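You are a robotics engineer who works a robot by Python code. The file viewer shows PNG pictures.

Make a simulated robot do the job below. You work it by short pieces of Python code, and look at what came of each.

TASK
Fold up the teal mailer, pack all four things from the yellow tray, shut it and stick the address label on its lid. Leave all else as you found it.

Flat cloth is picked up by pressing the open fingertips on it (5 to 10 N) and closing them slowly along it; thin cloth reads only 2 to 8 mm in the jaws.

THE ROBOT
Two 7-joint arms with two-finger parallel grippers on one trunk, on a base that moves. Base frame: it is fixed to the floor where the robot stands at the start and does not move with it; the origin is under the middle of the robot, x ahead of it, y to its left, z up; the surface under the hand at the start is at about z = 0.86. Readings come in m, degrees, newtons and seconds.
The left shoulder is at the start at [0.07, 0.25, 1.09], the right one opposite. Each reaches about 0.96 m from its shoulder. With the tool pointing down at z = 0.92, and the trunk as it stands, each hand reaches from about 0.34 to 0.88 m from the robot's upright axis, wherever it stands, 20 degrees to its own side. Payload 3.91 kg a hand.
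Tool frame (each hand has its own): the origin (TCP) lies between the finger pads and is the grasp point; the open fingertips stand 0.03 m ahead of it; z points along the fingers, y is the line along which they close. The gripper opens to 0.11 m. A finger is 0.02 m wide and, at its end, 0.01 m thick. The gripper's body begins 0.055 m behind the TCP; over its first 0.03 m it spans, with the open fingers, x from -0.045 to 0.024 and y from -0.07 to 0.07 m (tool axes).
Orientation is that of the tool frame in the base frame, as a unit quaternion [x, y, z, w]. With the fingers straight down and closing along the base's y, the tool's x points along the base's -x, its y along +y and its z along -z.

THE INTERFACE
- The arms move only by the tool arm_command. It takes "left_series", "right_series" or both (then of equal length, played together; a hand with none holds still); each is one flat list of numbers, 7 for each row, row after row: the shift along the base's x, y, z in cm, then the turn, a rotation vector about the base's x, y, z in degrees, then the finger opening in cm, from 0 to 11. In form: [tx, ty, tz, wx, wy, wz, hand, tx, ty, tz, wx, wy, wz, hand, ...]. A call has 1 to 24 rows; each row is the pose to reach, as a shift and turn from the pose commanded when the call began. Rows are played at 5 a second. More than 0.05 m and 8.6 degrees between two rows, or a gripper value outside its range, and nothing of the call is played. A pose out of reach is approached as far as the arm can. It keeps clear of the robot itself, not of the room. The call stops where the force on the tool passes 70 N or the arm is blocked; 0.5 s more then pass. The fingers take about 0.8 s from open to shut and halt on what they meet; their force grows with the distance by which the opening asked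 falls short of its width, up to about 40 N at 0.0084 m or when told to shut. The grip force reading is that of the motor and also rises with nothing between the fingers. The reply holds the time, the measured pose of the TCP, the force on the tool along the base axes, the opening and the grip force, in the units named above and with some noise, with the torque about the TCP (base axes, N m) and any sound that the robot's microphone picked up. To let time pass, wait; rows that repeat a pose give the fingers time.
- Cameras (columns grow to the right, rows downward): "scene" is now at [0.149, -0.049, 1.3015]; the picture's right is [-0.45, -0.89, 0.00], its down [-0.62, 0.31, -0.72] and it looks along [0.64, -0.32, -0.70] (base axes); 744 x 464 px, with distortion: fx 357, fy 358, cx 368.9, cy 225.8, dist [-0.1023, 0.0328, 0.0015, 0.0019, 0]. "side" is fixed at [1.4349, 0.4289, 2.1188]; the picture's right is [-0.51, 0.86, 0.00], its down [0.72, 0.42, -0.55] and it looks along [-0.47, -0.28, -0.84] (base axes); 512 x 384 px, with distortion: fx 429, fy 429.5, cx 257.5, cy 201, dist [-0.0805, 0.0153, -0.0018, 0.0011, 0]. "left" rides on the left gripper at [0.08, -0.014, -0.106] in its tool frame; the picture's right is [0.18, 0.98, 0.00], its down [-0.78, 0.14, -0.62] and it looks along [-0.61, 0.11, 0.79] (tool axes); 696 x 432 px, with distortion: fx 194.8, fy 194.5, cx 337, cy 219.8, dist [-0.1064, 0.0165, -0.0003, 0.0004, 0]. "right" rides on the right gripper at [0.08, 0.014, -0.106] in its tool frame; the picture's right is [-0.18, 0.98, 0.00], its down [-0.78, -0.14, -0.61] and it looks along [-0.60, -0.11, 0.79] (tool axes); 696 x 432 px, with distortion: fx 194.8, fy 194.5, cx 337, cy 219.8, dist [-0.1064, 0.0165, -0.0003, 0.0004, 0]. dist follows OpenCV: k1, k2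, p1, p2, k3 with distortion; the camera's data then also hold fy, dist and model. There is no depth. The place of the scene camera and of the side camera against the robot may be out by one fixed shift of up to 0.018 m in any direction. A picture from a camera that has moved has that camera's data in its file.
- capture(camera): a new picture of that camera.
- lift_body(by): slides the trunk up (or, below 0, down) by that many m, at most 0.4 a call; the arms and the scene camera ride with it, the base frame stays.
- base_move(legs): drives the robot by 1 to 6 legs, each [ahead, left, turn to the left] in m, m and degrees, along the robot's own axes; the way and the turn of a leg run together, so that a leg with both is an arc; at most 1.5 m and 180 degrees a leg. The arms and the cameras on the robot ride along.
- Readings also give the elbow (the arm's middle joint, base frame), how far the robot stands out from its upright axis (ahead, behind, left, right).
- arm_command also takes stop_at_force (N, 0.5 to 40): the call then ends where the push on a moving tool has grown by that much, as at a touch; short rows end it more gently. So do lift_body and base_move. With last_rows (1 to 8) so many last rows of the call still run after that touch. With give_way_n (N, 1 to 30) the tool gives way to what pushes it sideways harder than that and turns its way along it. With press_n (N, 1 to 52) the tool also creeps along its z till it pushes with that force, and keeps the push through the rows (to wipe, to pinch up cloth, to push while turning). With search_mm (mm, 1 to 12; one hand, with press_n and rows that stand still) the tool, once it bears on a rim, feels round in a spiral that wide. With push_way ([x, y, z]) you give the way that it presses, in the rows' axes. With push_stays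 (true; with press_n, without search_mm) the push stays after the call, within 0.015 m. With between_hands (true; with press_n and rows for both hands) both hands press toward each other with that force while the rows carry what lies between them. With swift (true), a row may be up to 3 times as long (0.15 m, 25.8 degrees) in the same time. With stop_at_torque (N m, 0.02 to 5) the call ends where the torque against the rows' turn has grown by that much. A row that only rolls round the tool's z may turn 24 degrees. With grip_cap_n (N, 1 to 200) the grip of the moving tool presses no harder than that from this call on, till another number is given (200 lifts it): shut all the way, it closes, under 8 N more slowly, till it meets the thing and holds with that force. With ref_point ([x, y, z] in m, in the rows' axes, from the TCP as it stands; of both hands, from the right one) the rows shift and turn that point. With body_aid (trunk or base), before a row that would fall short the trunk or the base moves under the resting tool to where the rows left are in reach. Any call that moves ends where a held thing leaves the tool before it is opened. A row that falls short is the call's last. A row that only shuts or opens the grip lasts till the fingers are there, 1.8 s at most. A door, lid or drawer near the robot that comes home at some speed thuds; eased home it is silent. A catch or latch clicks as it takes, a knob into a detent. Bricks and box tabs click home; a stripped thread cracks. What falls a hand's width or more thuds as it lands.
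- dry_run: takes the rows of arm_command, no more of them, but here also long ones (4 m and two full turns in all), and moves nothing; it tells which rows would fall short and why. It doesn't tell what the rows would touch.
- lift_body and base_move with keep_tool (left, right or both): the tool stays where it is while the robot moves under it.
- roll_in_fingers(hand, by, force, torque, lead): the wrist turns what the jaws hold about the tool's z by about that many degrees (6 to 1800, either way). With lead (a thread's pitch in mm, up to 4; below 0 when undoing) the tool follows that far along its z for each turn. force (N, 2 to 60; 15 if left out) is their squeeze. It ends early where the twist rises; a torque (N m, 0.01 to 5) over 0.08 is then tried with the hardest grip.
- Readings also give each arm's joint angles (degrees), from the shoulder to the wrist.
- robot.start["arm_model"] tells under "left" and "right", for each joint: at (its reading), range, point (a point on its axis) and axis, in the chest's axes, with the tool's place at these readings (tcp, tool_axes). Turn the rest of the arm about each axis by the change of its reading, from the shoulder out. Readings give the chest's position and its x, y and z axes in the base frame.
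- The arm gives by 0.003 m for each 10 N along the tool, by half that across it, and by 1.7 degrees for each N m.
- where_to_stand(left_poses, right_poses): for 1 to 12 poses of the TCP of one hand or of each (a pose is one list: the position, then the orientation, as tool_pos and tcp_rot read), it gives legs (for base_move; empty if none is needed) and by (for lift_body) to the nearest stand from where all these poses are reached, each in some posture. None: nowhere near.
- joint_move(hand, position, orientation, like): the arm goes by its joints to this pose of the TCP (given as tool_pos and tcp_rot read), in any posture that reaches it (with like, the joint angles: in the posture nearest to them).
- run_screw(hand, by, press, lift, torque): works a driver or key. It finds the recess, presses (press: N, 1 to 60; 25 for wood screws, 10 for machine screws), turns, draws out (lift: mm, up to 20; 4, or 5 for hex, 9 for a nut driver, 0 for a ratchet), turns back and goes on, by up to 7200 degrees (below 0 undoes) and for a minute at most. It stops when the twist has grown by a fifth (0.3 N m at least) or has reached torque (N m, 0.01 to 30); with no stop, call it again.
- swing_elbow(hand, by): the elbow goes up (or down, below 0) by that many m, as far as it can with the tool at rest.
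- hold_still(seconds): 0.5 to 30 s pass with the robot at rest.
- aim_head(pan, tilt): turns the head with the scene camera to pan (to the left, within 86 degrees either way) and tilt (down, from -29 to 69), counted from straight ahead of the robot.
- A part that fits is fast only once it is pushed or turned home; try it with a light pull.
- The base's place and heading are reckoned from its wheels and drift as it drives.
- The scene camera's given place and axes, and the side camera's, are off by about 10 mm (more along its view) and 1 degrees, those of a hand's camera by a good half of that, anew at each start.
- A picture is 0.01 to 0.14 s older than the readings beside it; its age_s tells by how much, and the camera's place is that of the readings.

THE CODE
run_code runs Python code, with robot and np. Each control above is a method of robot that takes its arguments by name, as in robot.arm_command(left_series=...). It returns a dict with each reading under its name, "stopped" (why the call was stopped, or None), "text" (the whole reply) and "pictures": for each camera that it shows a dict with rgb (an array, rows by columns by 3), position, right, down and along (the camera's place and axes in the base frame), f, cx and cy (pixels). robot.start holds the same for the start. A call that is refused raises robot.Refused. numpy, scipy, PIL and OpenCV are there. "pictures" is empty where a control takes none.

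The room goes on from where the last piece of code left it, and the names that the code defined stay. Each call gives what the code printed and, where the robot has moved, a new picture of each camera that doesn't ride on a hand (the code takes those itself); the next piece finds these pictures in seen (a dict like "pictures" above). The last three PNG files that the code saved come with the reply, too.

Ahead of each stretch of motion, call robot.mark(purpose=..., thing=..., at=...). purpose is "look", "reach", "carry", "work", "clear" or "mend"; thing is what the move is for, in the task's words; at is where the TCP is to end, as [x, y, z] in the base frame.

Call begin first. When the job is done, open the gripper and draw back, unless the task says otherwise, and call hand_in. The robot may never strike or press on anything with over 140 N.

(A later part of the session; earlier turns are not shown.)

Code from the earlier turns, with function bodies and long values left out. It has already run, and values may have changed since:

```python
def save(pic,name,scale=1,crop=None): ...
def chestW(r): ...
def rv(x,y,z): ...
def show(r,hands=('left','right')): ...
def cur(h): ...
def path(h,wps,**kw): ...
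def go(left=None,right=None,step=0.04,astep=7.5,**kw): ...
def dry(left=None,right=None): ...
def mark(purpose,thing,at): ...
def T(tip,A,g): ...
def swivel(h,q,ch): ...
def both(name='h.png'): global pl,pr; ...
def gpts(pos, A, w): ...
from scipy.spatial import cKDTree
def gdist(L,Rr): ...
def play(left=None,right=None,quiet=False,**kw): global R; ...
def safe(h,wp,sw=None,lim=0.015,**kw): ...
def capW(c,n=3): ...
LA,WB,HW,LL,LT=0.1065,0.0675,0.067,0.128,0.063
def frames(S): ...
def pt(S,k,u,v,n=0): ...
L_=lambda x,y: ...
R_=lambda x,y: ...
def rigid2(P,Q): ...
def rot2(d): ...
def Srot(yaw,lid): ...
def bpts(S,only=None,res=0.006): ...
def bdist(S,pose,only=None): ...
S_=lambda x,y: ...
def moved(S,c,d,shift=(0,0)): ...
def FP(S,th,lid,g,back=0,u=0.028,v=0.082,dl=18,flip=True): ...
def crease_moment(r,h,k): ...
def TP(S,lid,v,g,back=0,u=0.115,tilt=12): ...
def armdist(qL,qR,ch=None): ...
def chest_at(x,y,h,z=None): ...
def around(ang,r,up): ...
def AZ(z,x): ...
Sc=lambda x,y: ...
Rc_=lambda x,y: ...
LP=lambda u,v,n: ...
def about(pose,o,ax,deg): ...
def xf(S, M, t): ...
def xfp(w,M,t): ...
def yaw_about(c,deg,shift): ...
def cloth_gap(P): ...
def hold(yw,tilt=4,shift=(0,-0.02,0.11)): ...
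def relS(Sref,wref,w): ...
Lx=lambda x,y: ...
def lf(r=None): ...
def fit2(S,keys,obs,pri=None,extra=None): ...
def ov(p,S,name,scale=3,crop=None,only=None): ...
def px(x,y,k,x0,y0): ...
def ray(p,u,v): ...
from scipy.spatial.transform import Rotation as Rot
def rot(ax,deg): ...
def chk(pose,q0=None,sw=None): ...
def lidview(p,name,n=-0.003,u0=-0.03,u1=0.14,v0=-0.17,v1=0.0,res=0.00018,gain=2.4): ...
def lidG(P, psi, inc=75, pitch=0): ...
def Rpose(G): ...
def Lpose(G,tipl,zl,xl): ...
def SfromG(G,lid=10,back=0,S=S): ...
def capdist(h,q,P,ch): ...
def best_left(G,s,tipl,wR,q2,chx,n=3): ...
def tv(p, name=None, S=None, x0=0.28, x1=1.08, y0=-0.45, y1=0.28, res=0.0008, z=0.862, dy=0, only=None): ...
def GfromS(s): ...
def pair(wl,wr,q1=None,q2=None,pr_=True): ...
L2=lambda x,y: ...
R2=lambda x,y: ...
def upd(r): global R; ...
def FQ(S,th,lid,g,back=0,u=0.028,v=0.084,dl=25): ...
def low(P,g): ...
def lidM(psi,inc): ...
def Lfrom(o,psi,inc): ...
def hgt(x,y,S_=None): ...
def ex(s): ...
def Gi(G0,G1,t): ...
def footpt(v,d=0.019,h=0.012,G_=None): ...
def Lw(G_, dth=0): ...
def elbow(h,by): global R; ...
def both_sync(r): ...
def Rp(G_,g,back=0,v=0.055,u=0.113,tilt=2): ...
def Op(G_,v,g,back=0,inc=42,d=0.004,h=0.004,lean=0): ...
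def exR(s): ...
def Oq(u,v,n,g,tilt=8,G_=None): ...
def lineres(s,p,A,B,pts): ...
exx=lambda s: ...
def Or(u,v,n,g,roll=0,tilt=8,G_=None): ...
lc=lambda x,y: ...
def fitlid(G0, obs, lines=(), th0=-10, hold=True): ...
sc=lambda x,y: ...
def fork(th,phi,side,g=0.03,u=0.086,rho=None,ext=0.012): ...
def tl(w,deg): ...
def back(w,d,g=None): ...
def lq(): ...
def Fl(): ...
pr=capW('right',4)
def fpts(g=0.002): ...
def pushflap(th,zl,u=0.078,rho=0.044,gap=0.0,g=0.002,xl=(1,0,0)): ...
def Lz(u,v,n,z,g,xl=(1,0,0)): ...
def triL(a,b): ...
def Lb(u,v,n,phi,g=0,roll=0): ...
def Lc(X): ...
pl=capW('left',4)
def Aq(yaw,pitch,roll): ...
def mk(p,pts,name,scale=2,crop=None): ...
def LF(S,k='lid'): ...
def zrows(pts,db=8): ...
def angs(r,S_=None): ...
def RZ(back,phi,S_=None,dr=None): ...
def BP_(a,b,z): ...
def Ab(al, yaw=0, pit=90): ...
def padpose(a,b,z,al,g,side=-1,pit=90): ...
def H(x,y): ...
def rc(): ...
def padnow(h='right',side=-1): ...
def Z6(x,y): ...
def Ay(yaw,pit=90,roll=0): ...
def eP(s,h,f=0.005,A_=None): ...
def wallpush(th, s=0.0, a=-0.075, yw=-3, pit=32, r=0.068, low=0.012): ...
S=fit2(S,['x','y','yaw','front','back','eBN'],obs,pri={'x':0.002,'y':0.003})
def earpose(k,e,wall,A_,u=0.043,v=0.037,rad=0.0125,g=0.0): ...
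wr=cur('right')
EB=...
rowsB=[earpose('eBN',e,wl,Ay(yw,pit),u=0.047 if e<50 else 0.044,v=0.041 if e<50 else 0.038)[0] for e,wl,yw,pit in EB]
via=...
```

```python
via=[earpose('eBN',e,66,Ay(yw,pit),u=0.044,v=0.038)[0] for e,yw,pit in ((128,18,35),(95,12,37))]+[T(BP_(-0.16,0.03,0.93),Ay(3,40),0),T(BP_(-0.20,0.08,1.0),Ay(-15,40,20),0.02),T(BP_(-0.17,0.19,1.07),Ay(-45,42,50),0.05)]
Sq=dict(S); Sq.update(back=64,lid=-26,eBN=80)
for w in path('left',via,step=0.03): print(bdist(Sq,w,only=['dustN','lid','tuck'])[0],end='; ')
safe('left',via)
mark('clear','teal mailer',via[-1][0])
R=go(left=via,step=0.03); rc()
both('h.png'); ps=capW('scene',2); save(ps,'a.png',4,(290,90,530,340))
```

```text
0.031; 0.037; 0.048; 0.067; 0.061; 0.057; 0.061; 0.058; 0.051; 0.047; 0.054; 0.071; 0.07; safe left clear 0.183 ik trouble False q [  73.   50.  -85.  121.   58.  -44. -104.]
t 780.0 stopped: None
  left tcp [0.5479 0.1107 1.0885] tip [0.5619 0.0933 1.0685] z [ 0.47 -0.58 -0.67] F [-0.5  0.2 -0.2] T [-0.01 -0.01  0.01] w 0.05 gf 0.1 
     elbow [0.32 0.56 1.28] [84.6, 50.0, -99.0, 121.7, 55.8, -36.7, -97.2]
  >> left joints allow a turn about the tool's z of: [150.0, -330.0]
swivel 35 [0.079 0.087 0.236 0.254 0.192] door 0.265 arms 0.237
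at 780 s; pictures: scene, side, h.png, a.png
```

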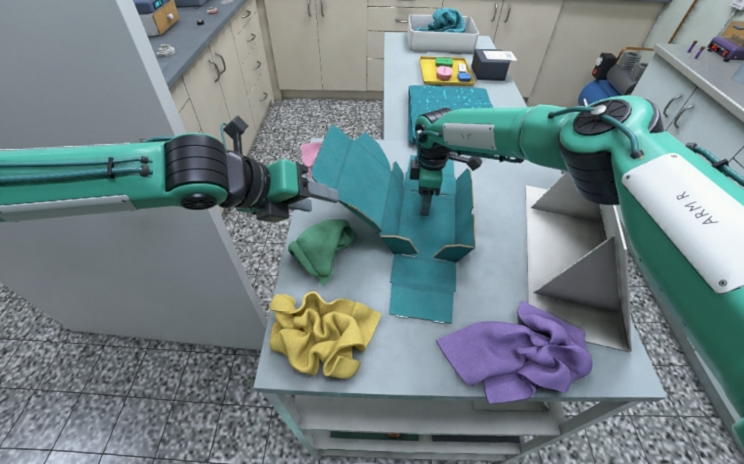

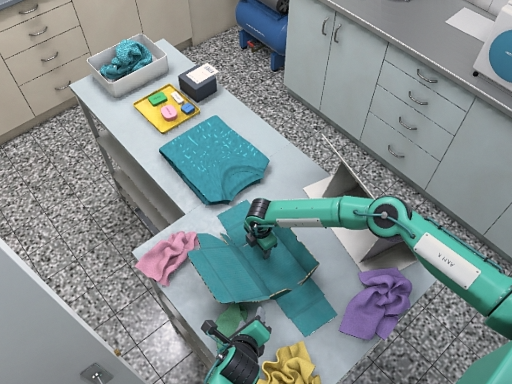

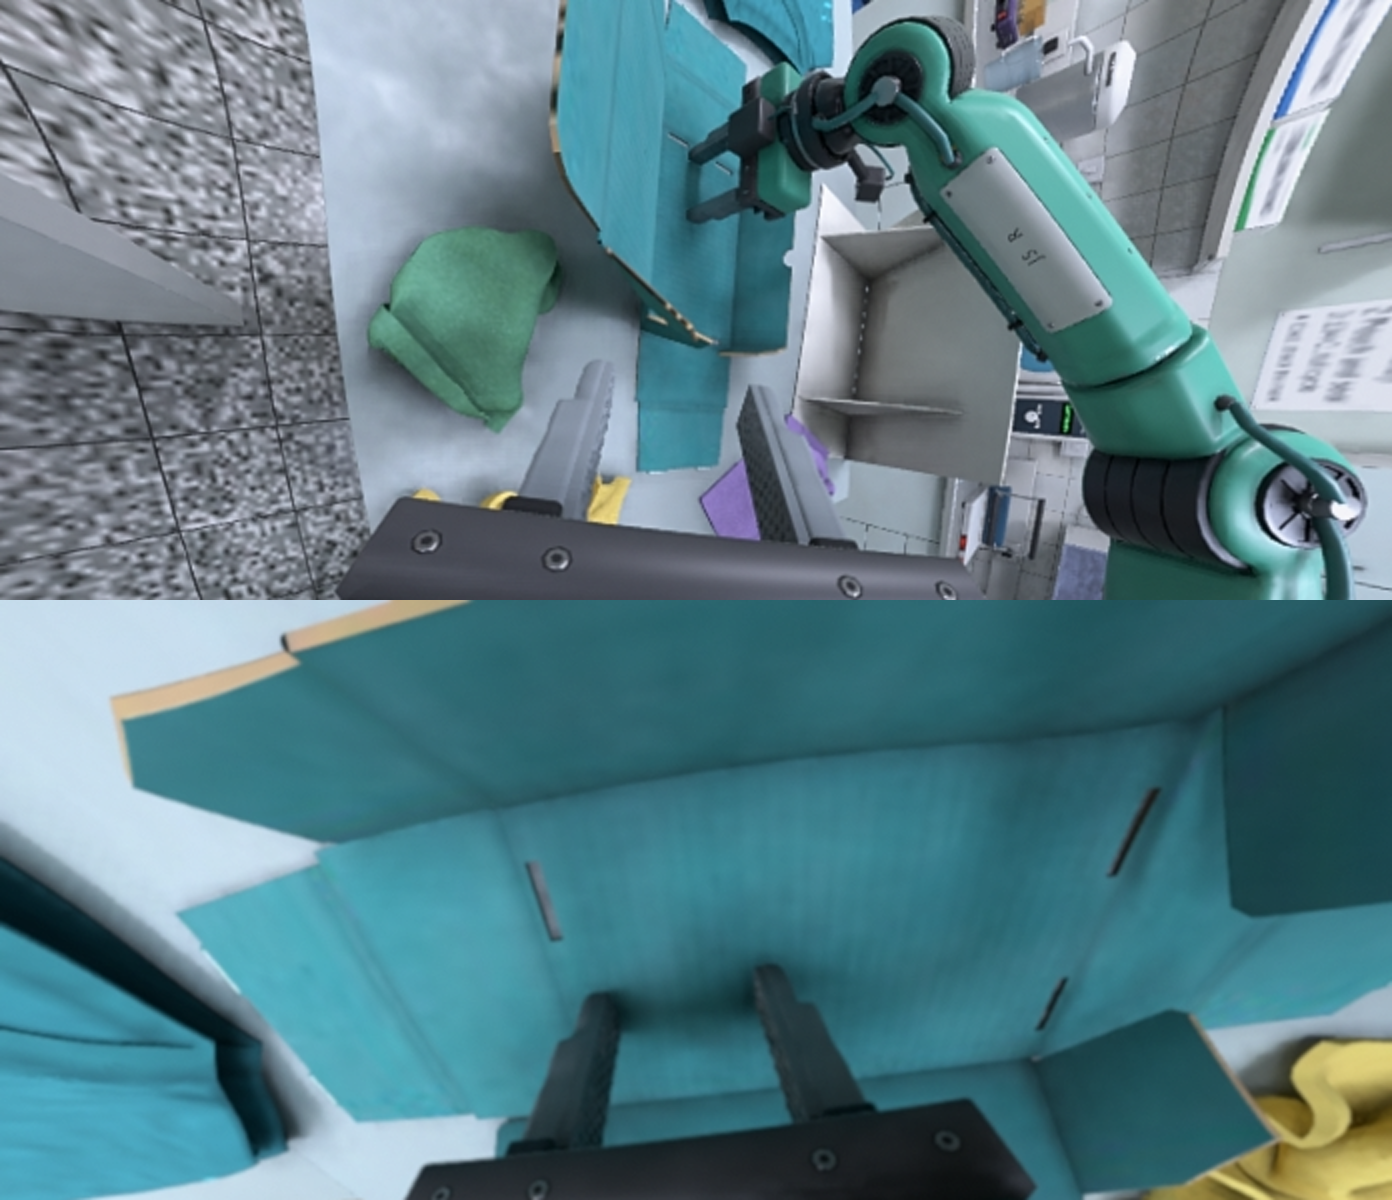

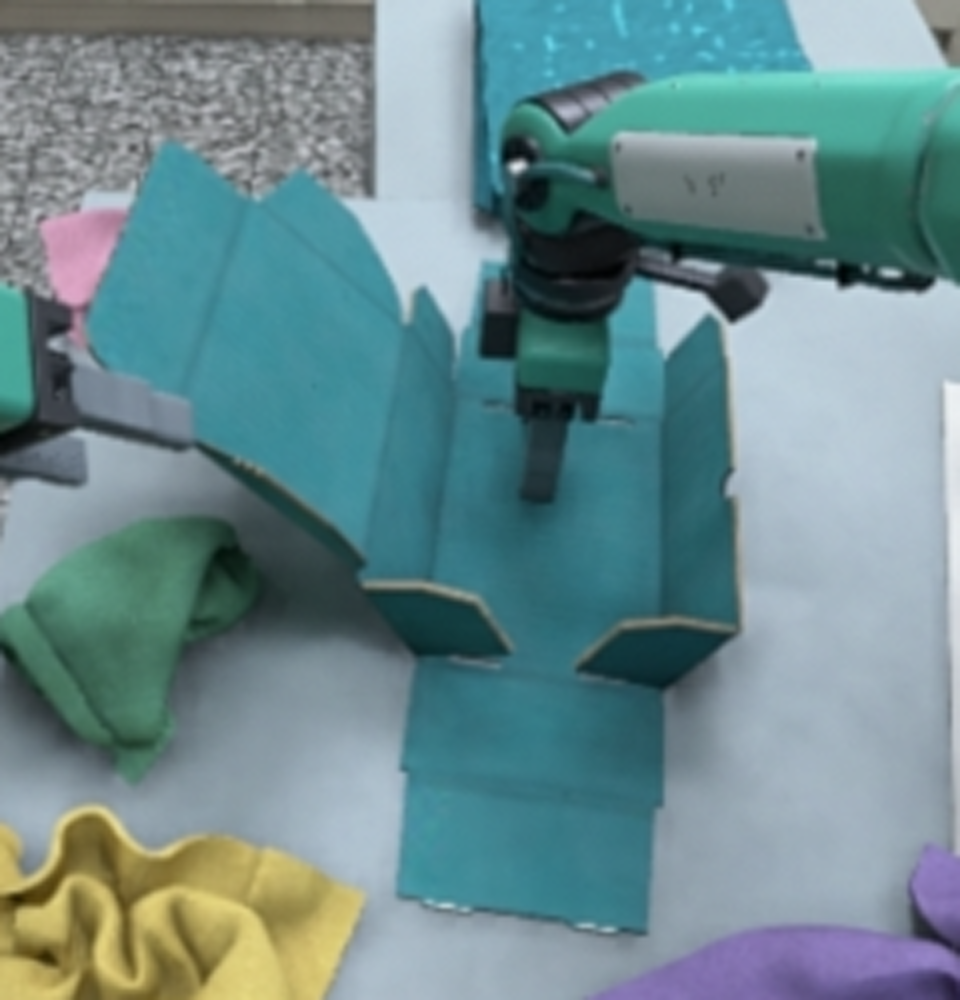

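```python
def C4(x,y,x0=290,y0=90,k=4): return (x0+(x+0.5)/k-0.5,y0+(y+0.5)/k-0.5)
obs=[(ps,'lid',(0.128,0.1,0),C4(254,201),1),(ps,'tuck',(0.062,0.08,0),C4(167,141),1),(ps,'tuck',(0.062,-0.08,0),C4(88,340),1),(ps,'back',(0.067,-0.1045,0),C4(361,578),1),(ps,'back',(0.067,0.1045,0),C4(404,322),1),
(ps,'front',(0.067,-0.1045,0),C4(738,630),1),(ps,'eFN',(0.063,0.047,0),C4(578,668),1),(ps,'eBN',(0.063,0.047,0),C4(513,651),1),(ps,'base',(-LA,WB,0),C4(417,657),1),(ps,'base',(-LA,-WB,0),C4(664,688),1),
(ps,'innN',(0.066,0.06,0),C4(398,896),1),(ps,'innN',(0.066,-0.06,0),C4(648,933),1),(ps,'dustF',(0.057,0.103,0),C4(300,170),1),
(pl,'lid',(0.128,-0.1,0),H(600,240),1),(pl,'dustN',(0.057,0.103,0),H(700,343),0.5),(pr,'base',(LA,-WB,0.0),H(497,809),1),(pr,'base',(-LA,WB,0.0),H(1036,1058),1),(pr,'front',(0.068,0.1045,-0.001),H(287,643),0.3)]
S.update(back=64,lid=-26,eBN=80,eFN=78,front=70)
S=fit2(S,['x','y','yaw','front','back','lid','tuck','eBN','eFN','dustN','dustF'],obs)
Bo,Ba,Bb,Bn=frames(S)['base']
ov(ps,S,'a.png',4,(290,90,530,340)); ov(pl,S,'b.png',2)
```

```text
{'x': 0.7082, 'y': -0.1176, 'yaw': -7.1592, 'front': 69.6631, 'back': 69.7614, 'lid': -31.5272, 'tuck': 6.7805, 'eBN': 65.5026, 'eFN': 63.4174, 'dustN': 49.8123, 'dustF': -3.5146}
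res [-0.1 -0.9 -0.1  1.   0.1 -1.   3.2  0.5  3.9 -1.2 -2.4 -0.8  7.8 -3.3
 -6.4 -4.1 -1.6  1.  -1.3  1.7 -1.6  0.2 -2.1 -0.   0.1  0.1  1.1  5.2
 -2.5 -2.3  0.2 -2.5  0.2  2.  -1.6  3. ]
at 780 s; pictures: a.png, b.png
```

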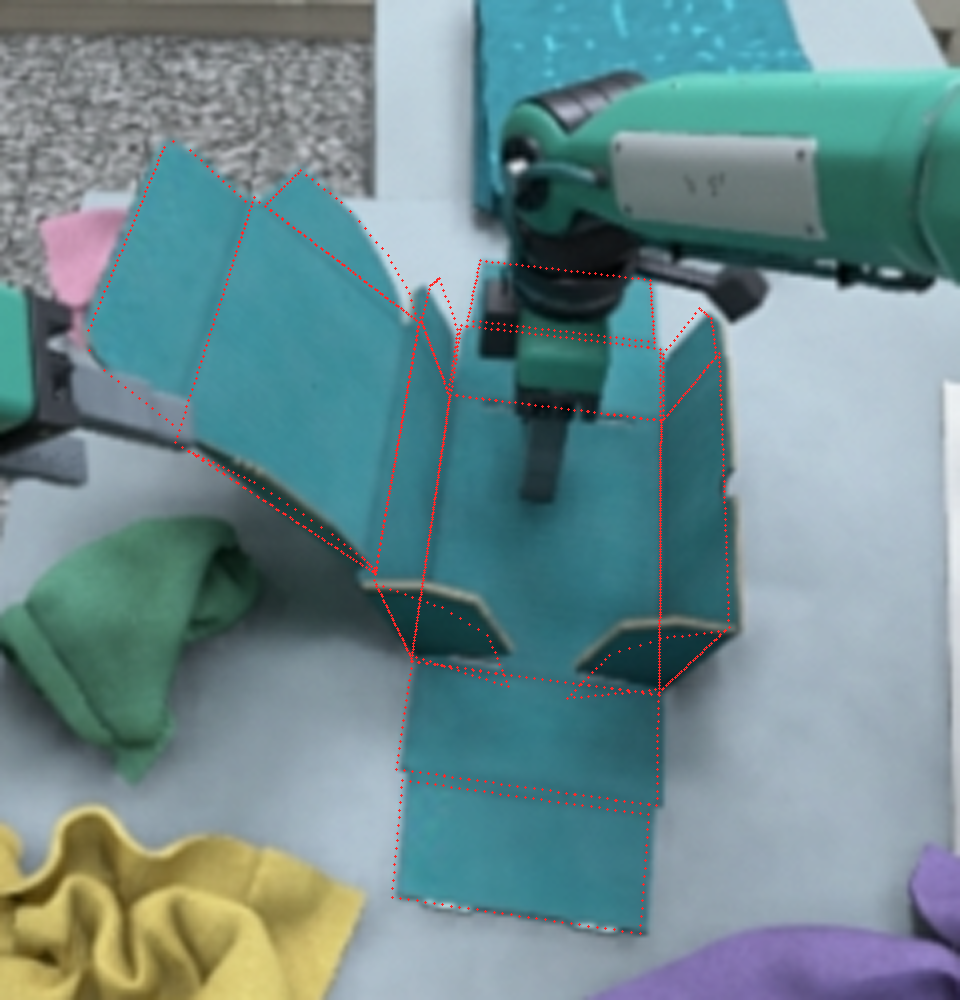

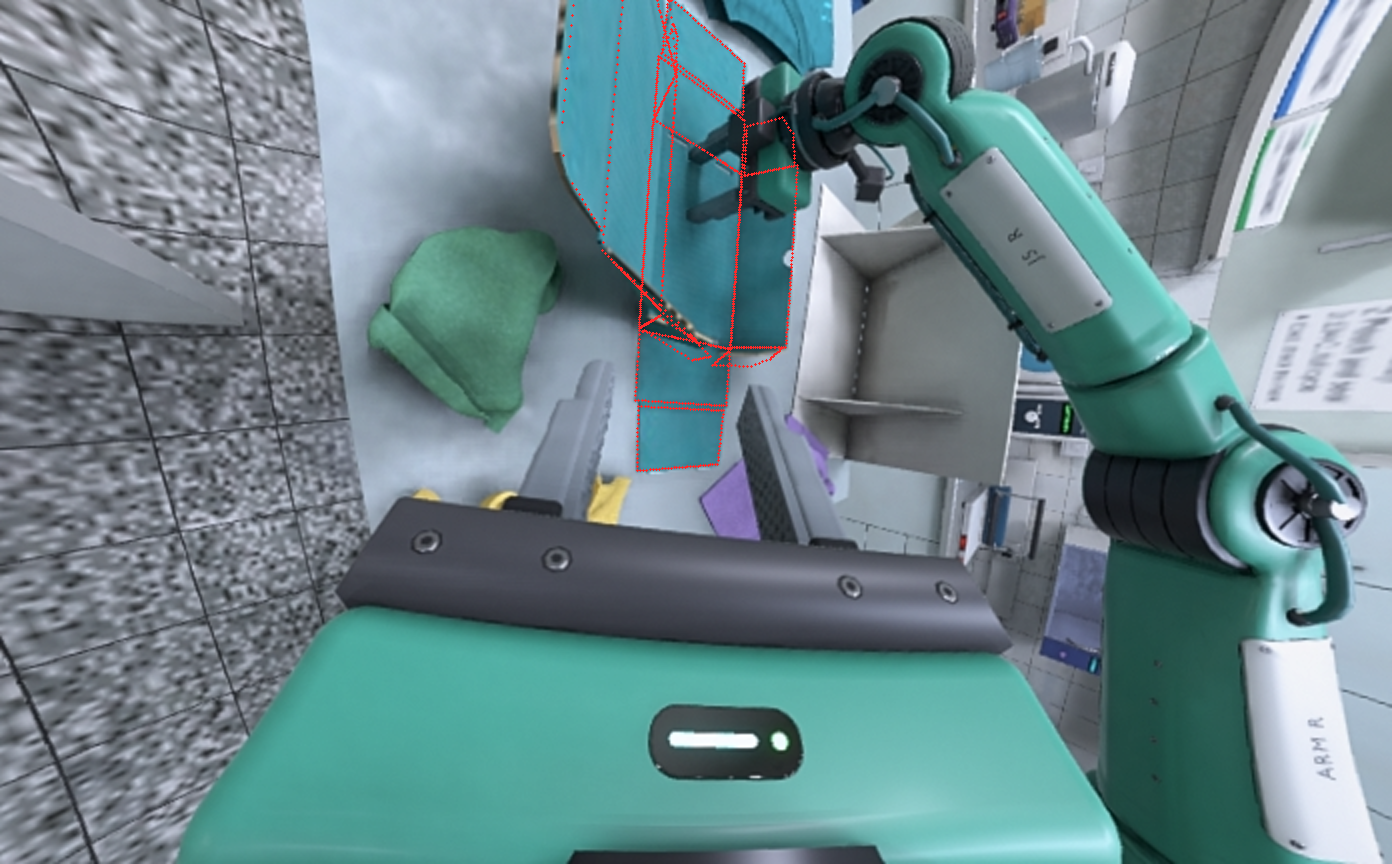

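```python
obs2=[o for o in obs if o[1] not in('eFN','eBN')]
S=fit2(S,['x','y','yaw','front','back','lid','tuck','dustN','dustF'],obs2); S.update(eBN=77,eFN=77)
Bo,Ba,Bb,Bn=frames(S)['base']
def lidgrip(s,u=0.139,v=-0.02,tilt=0,g=0.0,n=0.0):
    o,U,V,N=frames(s)['lid']; t=np.radians(tilt); z=-U*np.cos(t)+V*np.sin(t)
    return (o+u*U+v*V+n*N,AZ(z,V),g)
ch=chestW(R); qL=np.array(R['left_joint angles']); qR=np.array(R['right_joint angles']); swL=swivel('left',qL,ch); swR=swivel('right',qR,ch); print(swL)
for tilt,v in ((0,-0.02),(0,-0.05),(15,-0.06)):
    for s in (S,dict(S,back=90,lid=-45)):
        w=lidgrip(s,0.139,v,tilt,0.04); print(tilt,v,w[0].round(3),end=' '); pair(w,wr)
    w=lidgrip(S,0.235,v-0.02,tilt,0.04); print('  pre',w[0].round(3),end=' '); pair(w,wr)
```

```text
{'x': 0.7086, 'y': -0.1175, 'yaw': -6.8751, 'front': 67.4031, 'back': 63.9376, 'lid': -22.6842, 'tuck': 4.7172, 'dustN': 50.2116, 'dustF': -1.3648}
res [-1.2 -1.8 -1.1 -0.1 -0.7 -2.1  0.3  1.   1.1 -0.6 -1.1 -0.7 -1.4  1.
 -1.1  1.4 -1.   0.2 -1.5 -0.2 -0.9 -1.1  1.   4.7 -2.6 -2.4 -0.5 -1.2
  0.3  1.7 -3.   0.6]
4.1217941625582055
0 -0.02 [0.713 0.085 1.013] [  77.   23.  -93.   58.  134.  -61. -172.] 0.009 [  82.    6. -128.   37.  -62.   61.  123.] 0.0 arm 0.144 g 0.085 door 0.114 board 0.071
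0 -0.02 [0.709 0.049 1.026] [  80.   20.  -96.   60.  132.  -59. -166.] 0.0 [  82.    6. -128.   37.  -62.   61.  123.] 0.0 arm 0.109 g 0.051 door 0.143 board 0.071
  pre [0.702 0.159 1.076] [  83.   33.  -95.   65.  137.  -66. -172.] 0.0 [  82.    6. -128.   37.  -62.   61.  123.] 0.0 arm 0.231 g 0.159 door 0.058 board 0.071
0 -0.05 [0.683 0.088 1.013] [  78.   28.  -96.   67.  135.  -57. -170.] 0.0 [  82.    6. -128.   37.  -62.   61.  123.] 0.0 arm 0.156 g 0.097 door 0.119 board 0.071
0 -0.05 [0.679 0.053 1.026] [  80.   25.  -97.   69.  129.  -55. -162.] 0.0 [  82.    6. -128.   37.  -62.   61.  123.] 0.0 arm 0.122 g 0.069 door 0.148 board 0.071
  pre [0.672 0.162 1.076] [  83.   37.  -95.   74.  136.  -63. -169.] 0.0 [  82.    6. -128.   37.  -62.   61.  123.] 0.0 arm 0.242 g 0.17 door 0.068 board 0.071
15 -0.06 [0.673 0.09  1.013] [  77.   35.  -97.   82.  123.  -36. -159.] 0.0 [  82.    6. -128.   37.  -62.   61.  123.] 0.0 arm 0.168 g 0.101 door 0.144 board 0.071
15 -0.06 [0.669 0.054 1.026] [  80.   31.  -98.   84.  113.  -36. -147.] 0.0 [  82.    6. -128.   37.  -62.   61.  123.] 0.0 arm 0.133 g 0.072 door 0.17 board 0.071
  pre [0.662 0.164 1.076] [  82.   44.  -95.   88.  126.  -43. -160.] 0.0 [  82.    6. -128.   37.  -62.   61.  123.] 0.0 arm 0.25 g 0.173 door 0.099 board 0.071
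at 780 s; pictures: none, as the robot has not moved
```

```python
wg=lidgrip(S,0.140,-0.058,18,0.04,n=0.001)
def back_(w,d): return (w[0]-d*w[1][:,2],w[1],w[2])
G_=gpts(*wg); Bt=bpts(S,['tuck','dustN']); Gl=(G_-wg[0])@wg[1]
print('palm',cKDTree(Bt).query(G_[Gl[:,2]<=-0.055])[0].min())
via=[back_(wg,0.105),back_(wg,0.045)]
for w in path('left',via): print(bdist(S,w,only=['dustN','lid','tuck'])[0],end='; ')
safe('left',via+[wg]); dry(left=path('left',via+[wg]))
mark('reach','teal mailer',wg[0])
R=go(left=via); rc()
both('h.png')
```

```text
palm 0.00464163024145336
0.056; 0.035; 0.026; 0.022; 0.016; 0.016; safe left clear 0.114 ik trouble False q [  77.   35.  -97.   84.  119.  -33. -155.]
every row is in reach
t 782.4 stopped: None
  left tcp [0.667  0.1217 1.0435] tip [0.6735 0.0992 1.0247] z [ 0.21 -0.75 -0.63] F [-0.1  0.3 -0.2] T [-0.03 -0.02  0.  ] w 0.0403 gf 0.0 
     elbow [0.36 0.51 1.24] [78.7, 40.8, -94.3, 88.1, 119.2, -36.5, -154.9]
  >> left joints allow a turn about the tool's z of: [20.0, -350.0]
swivel 35 [0.078 0.086 0.236 0.254 0.192] door 0.133 arms 0.205
at 782 s; pictures: scene, side, h.png
```

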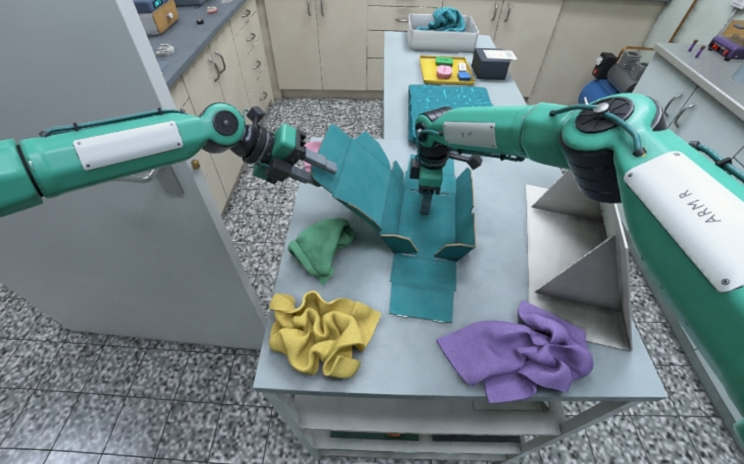

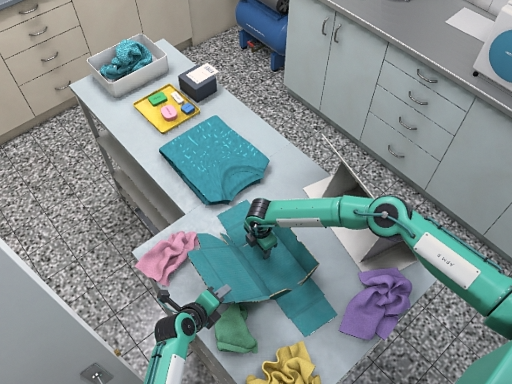

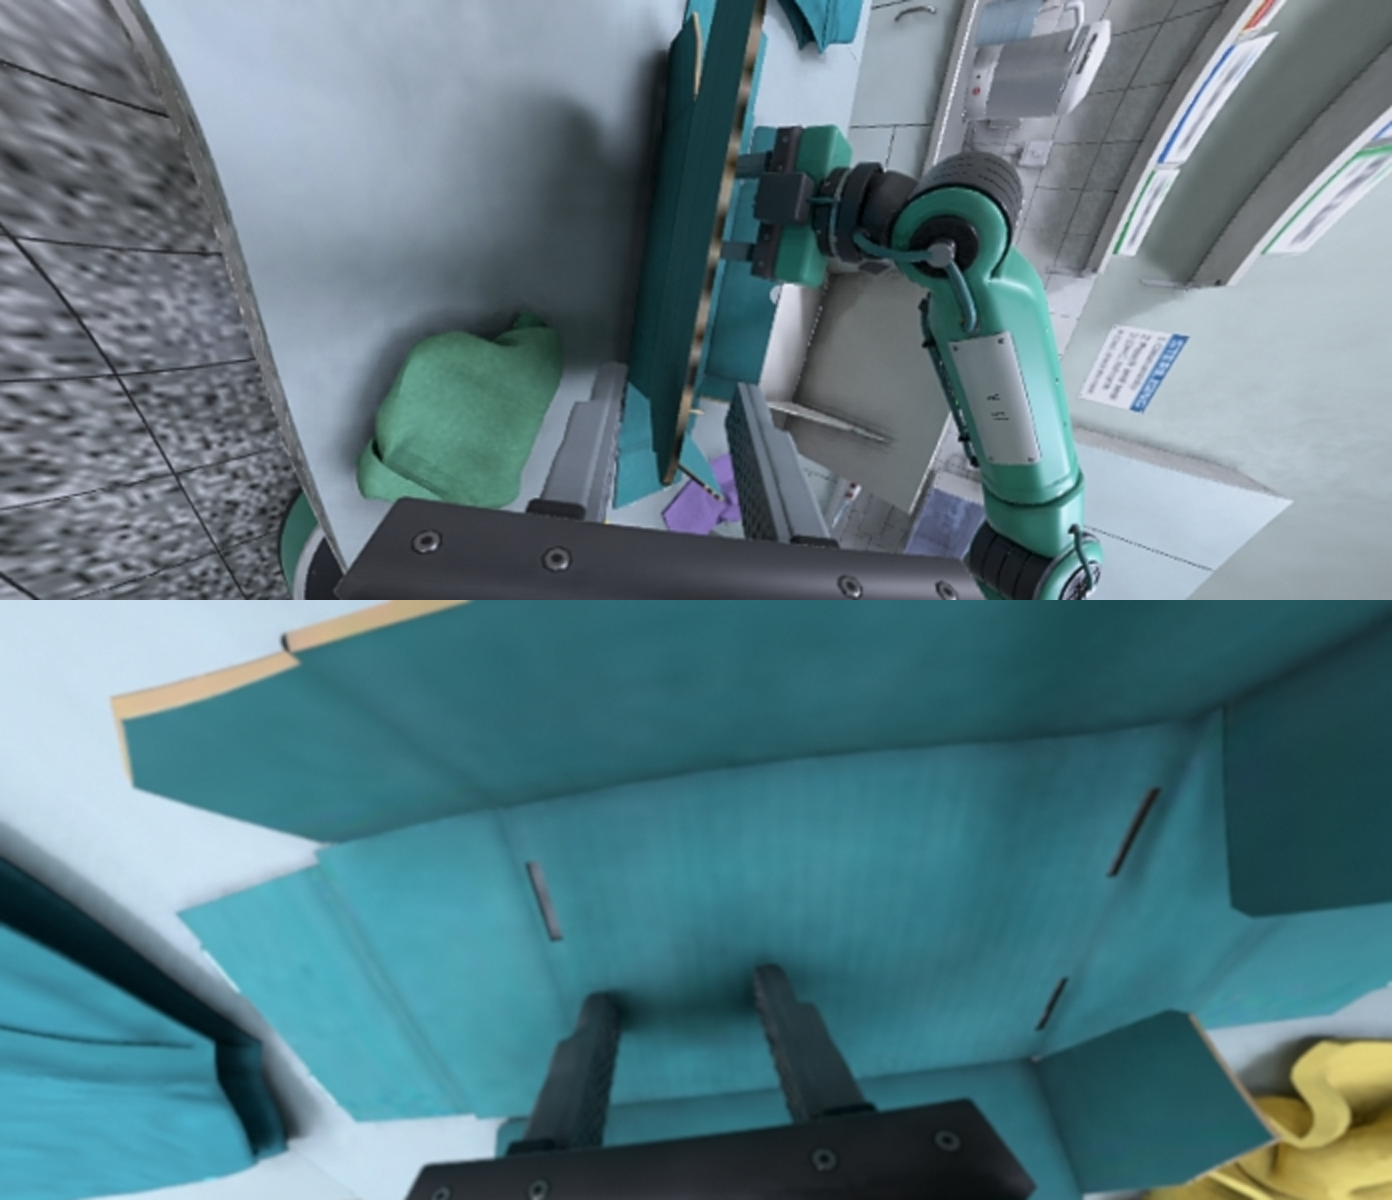

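```python
wg2=back_(wg,0.002)
R=go(left=[wg2],quiet=True)
R=play(left=[(wg2[0],wg2[1],0.02),(wg2[0],wg2[1],0.0),(wg2[0],wg2[1],0.0)])
o,M=LF(S); pL,AL,_=cur('left')
relpL=M.T@(pL-o); relAL=M.T@AL; relpL[2]=0.0
print(relpL.round(4))
def LZ(back,phi,S_=None,dz=0):
    s=dict(S if S_ is None else S_); s.update(back=back,lid=phi-back); o,M=LF(s); return (o+M@relpL+np.array([0,0,dz]),M@relAL,0.0)
both('h.png')
```

```text
t 784.1 stopped: None
  left tcp [0.6742 0.0923 1.015 ] tip [0.6808 0.0699 0.9961] z [ 0.22 -0.74 -0.63] F [0.2 0.5 0.6] T [ 0.13 -0.04 -0.08] w 0.0023 gf 39.6 
     elbow [0.38 0.49 1.22] [76.6, 36.1, -95.0, 84.9, 116.3, -33.6, -153.3]
  >> left joints allow a turn about the tool's z of: [20.0, -350.0]
[ 0.1423 -0.0593  0.    ]
at 784 s; pictures: scene, side, h.png
```

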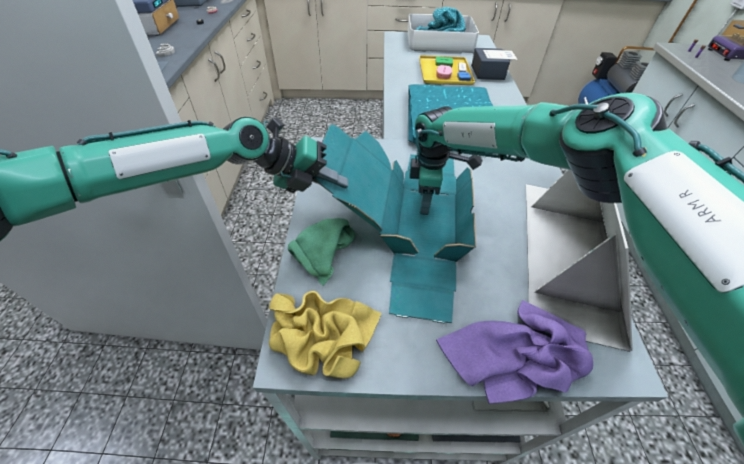

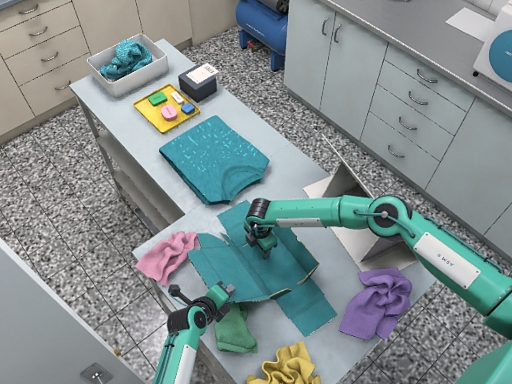

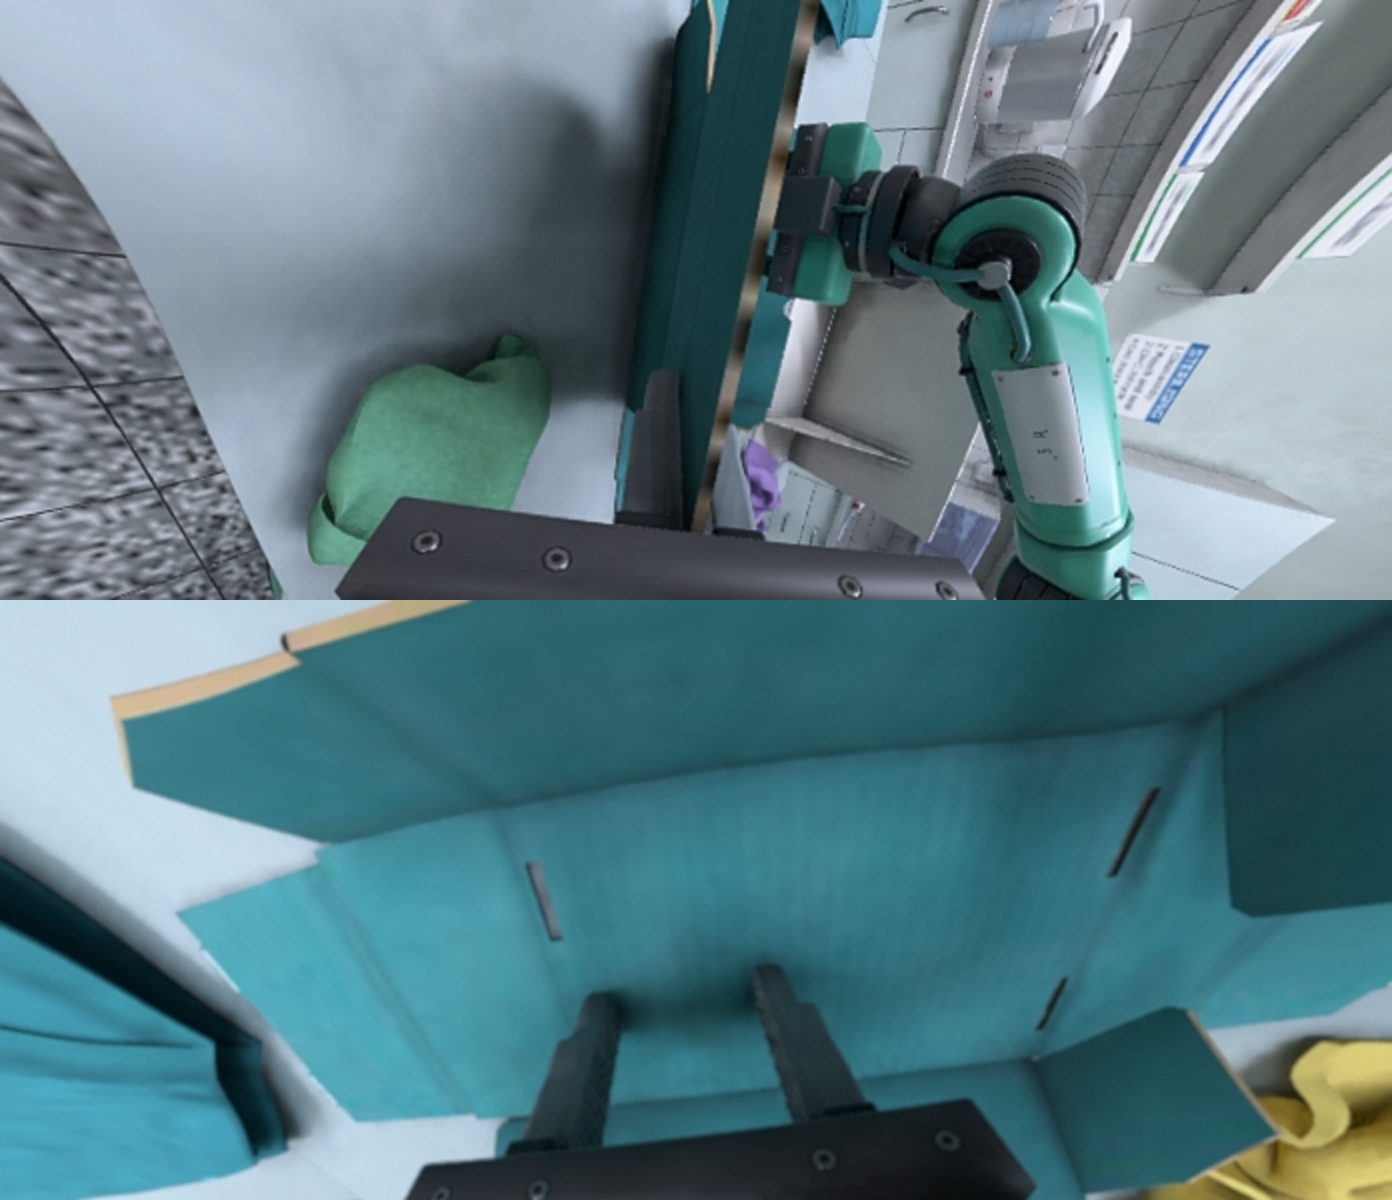

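```python
def Avert(s,lean=0): # closing along a, camera to the front side; lean>0: tips point to +a
    return rv(0,0,s['yaw'])@rv(0,-lean,0)@Aq(-90,90,0)
def fing(X,s,g,sg,edge='lead',lean=0,b=None):
    # X: where the leading finger's bottom edge is to be; sg=+1: leading side is +a
    A_=Avert(s,lean); e=A_[:,1]*(1 if A_[:,1]@frames(s)['base'][1]*sg>0 else -1)
    return T(np.array(X)-e*(g/2+(0.010 if edge=='lead' else 0)),A_,g)
wl=LZ(88,46); ch=chestW(R); qL=np.array(R['left_joint angles']); qR=np.array(R['right_joint angles']); swL=swivel('left',qL,ch); swR=25
Sx=dict(S,back=86,lid=-40)
bb=-0.005
for th,ps_ in ((0,0),(30,5),(60,10),(85,15),(90,45),(90,80)):
    s=dict(Sx,sideN=th,innN=ps_)
    X=pt(s,'innN',0.066,bb,0)-np.array([0,0,0.012]) if th<88 else pt(s,'innN',0.052,bb,-0.0015)
    X[2]=max(X[2],0.862)
    w=fing(X,s,0.0 if ps_<50 else 0.08,1); print(th,ps_,w[0].round(3),bdist(s,w,only=['dustN','lid','tuck','back'])[0],cKDTree(bpts(s,['innN'])).query(bpts(s,['dustN']))[0].min().round(3),end=' '); pair(wl,w)
s=dict(Sx,sideN=90,innN=180); w=fing(pt(s,'innN',0.047,bb,-0.0015),s,0.009,1,'pad'); print(w[0].round(3),bdist(s,w,only=['dustN','lid','tuck','back'])[0],end=' '); pair(wl,w)
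```

```text
0 0 [ 0.452 -0.092  0.892] 0.069 0.107 [  79.   32.  -96.   86.  105.  -36. -141.] 0.0 [ 104.   13. -147.  107.  -78.   34.  172.] 2.546 arm 0.135 g 0.126 door 0.175 board 0.112
30 5 [ 0.474 -0.094  0.955] 0.055 0.076 [  79.   32.  -96.   86.  105.  -36. -141.] 0.0 [ 113.   14. -147.  111.  -73.   36.  172.] 1.419 arm 0.128 g 0.111 door 0.175 board 0.147
60 10 [ 0.533 -0.101  1.006] 0.072 0.037 [  79.   32.  -96.   86.  105.  -36. -141.] 0.0 [ 105.   28. -126.  107.  -85.   59.  172.] 0.061 arm 0.103 g 0.091 door 0.175 board 0.127
85 15 [ 0.598 -0.109  1.019] 0.07 0.009 [  79.   32.  -96.   86.  105.  -36. -141.] 0.0 [ 101.   28. -120.   96.  -82.   64.  162.] 0.0 arm 0.099 g 0.095 door 0.175 board 0.124
90 45 [ 0.63  -0.113  1.004] 0.07 0.01 [  79.   32.  -96.   86.  105.  -36. -141.] 0.0 [  98.   27. -120.   89.  -81.   64.  157.] 0.0 arm 0.1 g 0.089 door 0.175 board 0.114
90 80 [ 0.607 -0.11   0.975] 0.054 0.011 [  79.   32.  -96.   86.  105.  -36. -141.] 0.0 [  96.   27. -121.   92.  -84.   62.  161.] 0.0 arm 0.098 g 0.085 door 0.175 board 0.095
[ 0.605 -0.11   0.913] 0.034 [  79.   32.  -96.   86.  105.  -36. -141.] 0.0 [  90.   25. -122.   88.  -89.   58.  161.] 0.0 arm 0.094 g 0.079 door 0.175 board 0.057
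at 784 s; pictures: none, as the robot has not moved
```

```python
def rotpose(w,X0,ax,deg):
    Q=Rot.from_rotvec(np.array(ax)*np.radians(deg)).as_matrix(); return (X0+Q@(w[0]-X0),Q@w[1],w[2])
mark('work','teal mailer',LZ(86,45)[0])
R=go(left=[LZ(75,43),LZ(86,45)],step=0.012); show(R,['right'])
wl0=LZ(86,45); Xfar=BP_(0.1065,0,0.8612)
wlT=rotpose(wl0,Xfar,Bb,3.2); print((rotpose((BP_(-0.2475,0,0.8612),np.eye(3),0),Xfar,Bb,3.2)[0]).round(3))
p,A_,g=cur('right')
wpR=[(p+np.array([0,-0.002,0.05]),A_,0.04),T(BP_(0.0,-0.005,0.965),Ay(-85),0.0),T(BP_(-0.17,-0.005,0.965),Ay(-68),0.0),T(BP_(-0.272,-0.005,0.92),Ay(-58),0.0),T(BP_(-0.275,-0.005,0.88),Ay(-58),0.0)]
Sx=dict(S,back=86,lid=-41)
for w in path('right',wpR): print(bdist(Sx,w,only=['dustN','lid','eBN','eFN','front'])[0],gdist(wl0,w),end='; ')
dry(right=path('right',wpR)); safe('right',wpR,sw=[20,35])
```

```text
t 785.3 stopped: None
  left tcp [0.6691 0.0629 1.0287] tip [0.676  0.0419 1.0085] z [ 0.23 -0.7  -0.67] F [-0.4  0.7  0.2] T [ 0.07 -0.3   0.27] w 0.0023 gf 39.8 
     elbow [0.4  0.47 1.26] [81.7, 32.7, -100.3, 86.6, 110.3, -31.7, -143.6]
  >> left joints allow a turn about the tool's z of: [30.0, -350.0]
t 785.3 stopped: None
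  right tcp [ 0.769  -0.1165  0.8928] tip [ 0.769  -0.1165  0.8628] z [ 0. -0. -1.] F [-3.5 -1.  30. ] T [ 0.04  0.17 -0.11] w 0.055 gf 0.1 
     elbow [ 0.47 -0.27  1.25] [83.7, 7.4, -127.7, 40.5, -62.9, 61.0, 125.2]
  >> left joints allow a turn about the tool's z of: [30.0, -350.0]
[ 0.463 -0.088  0.881]
0.031 0.088; 0.054 0.097; 0.059 0.099; 0.073 0.107; 0.074 0.103; 0.051 0.097; 0.039 0.087; 0.044 0.082; 0.043 0.091; 0.052 0.103; 0.082 0.128; 0.095 0.149; 0.095 0.157; every row is in reach
safe right clear 0.039 ik trouble False q [  98.   21. -136.  116. -104.   48.  164.]
at 785 s; pictures: scene, side
```

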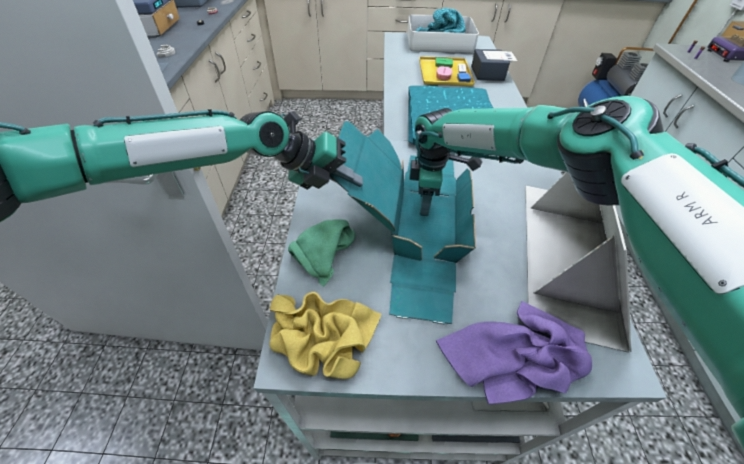

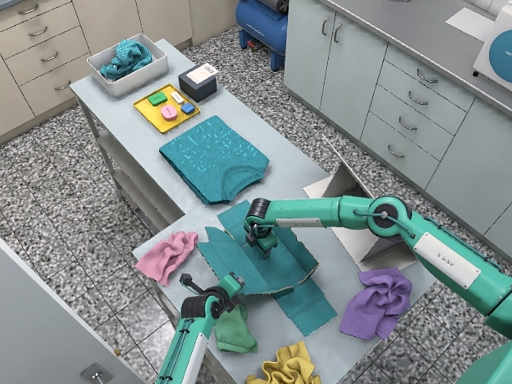

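```python
mark('reach','teal mailer',wpR[-1][0])
R=go(left=[wlT],right=wpR); rc()
both('h.png'); ps=capW('scene',2); save(ps,'a.png',4,(290,90,530,340))
```

```text
t 789.0 stopped: None
  left tcp [0.6796 0.0574 1.0373] tip [0.6853 0.0364 1.0166] z [ 0.19 -0.7  -0.69] F [-0.3  1.  -0.6] T [ 0.03 -0.04 -0.03] w 0.0023 gf 40.2 
     elbow [0.4  0.46 1.26] [83.1, 31.4, -100.1, 84.1, 114.5, -35.4, -144.4]
  right tcp [ 0.4323 -0.09    0.9078] tip [ 0.4323 -0.09    0.8778] z [-0.  0. -1.] F [-0.5  0.2  0.3] T [0.01 0.   0.01] w 0.0 gf 30.8 
     elbow [ 0.44 -0.42  1.27] [85.8, 30.1, -120.8, 117.2, -110.2, 63.0, 160.2]
  >> left joints allow a turn about the tool's z of: [30.0, -340.0]
  >> right joints allow a turn about the tool's z of: [20.0, -340.0]
swivel 17 [0.095 0.029 0.195 0.225 0.177] door 0.166 arms 0.179
at 789 s; pictures: scene, side, h.png, a.png
```

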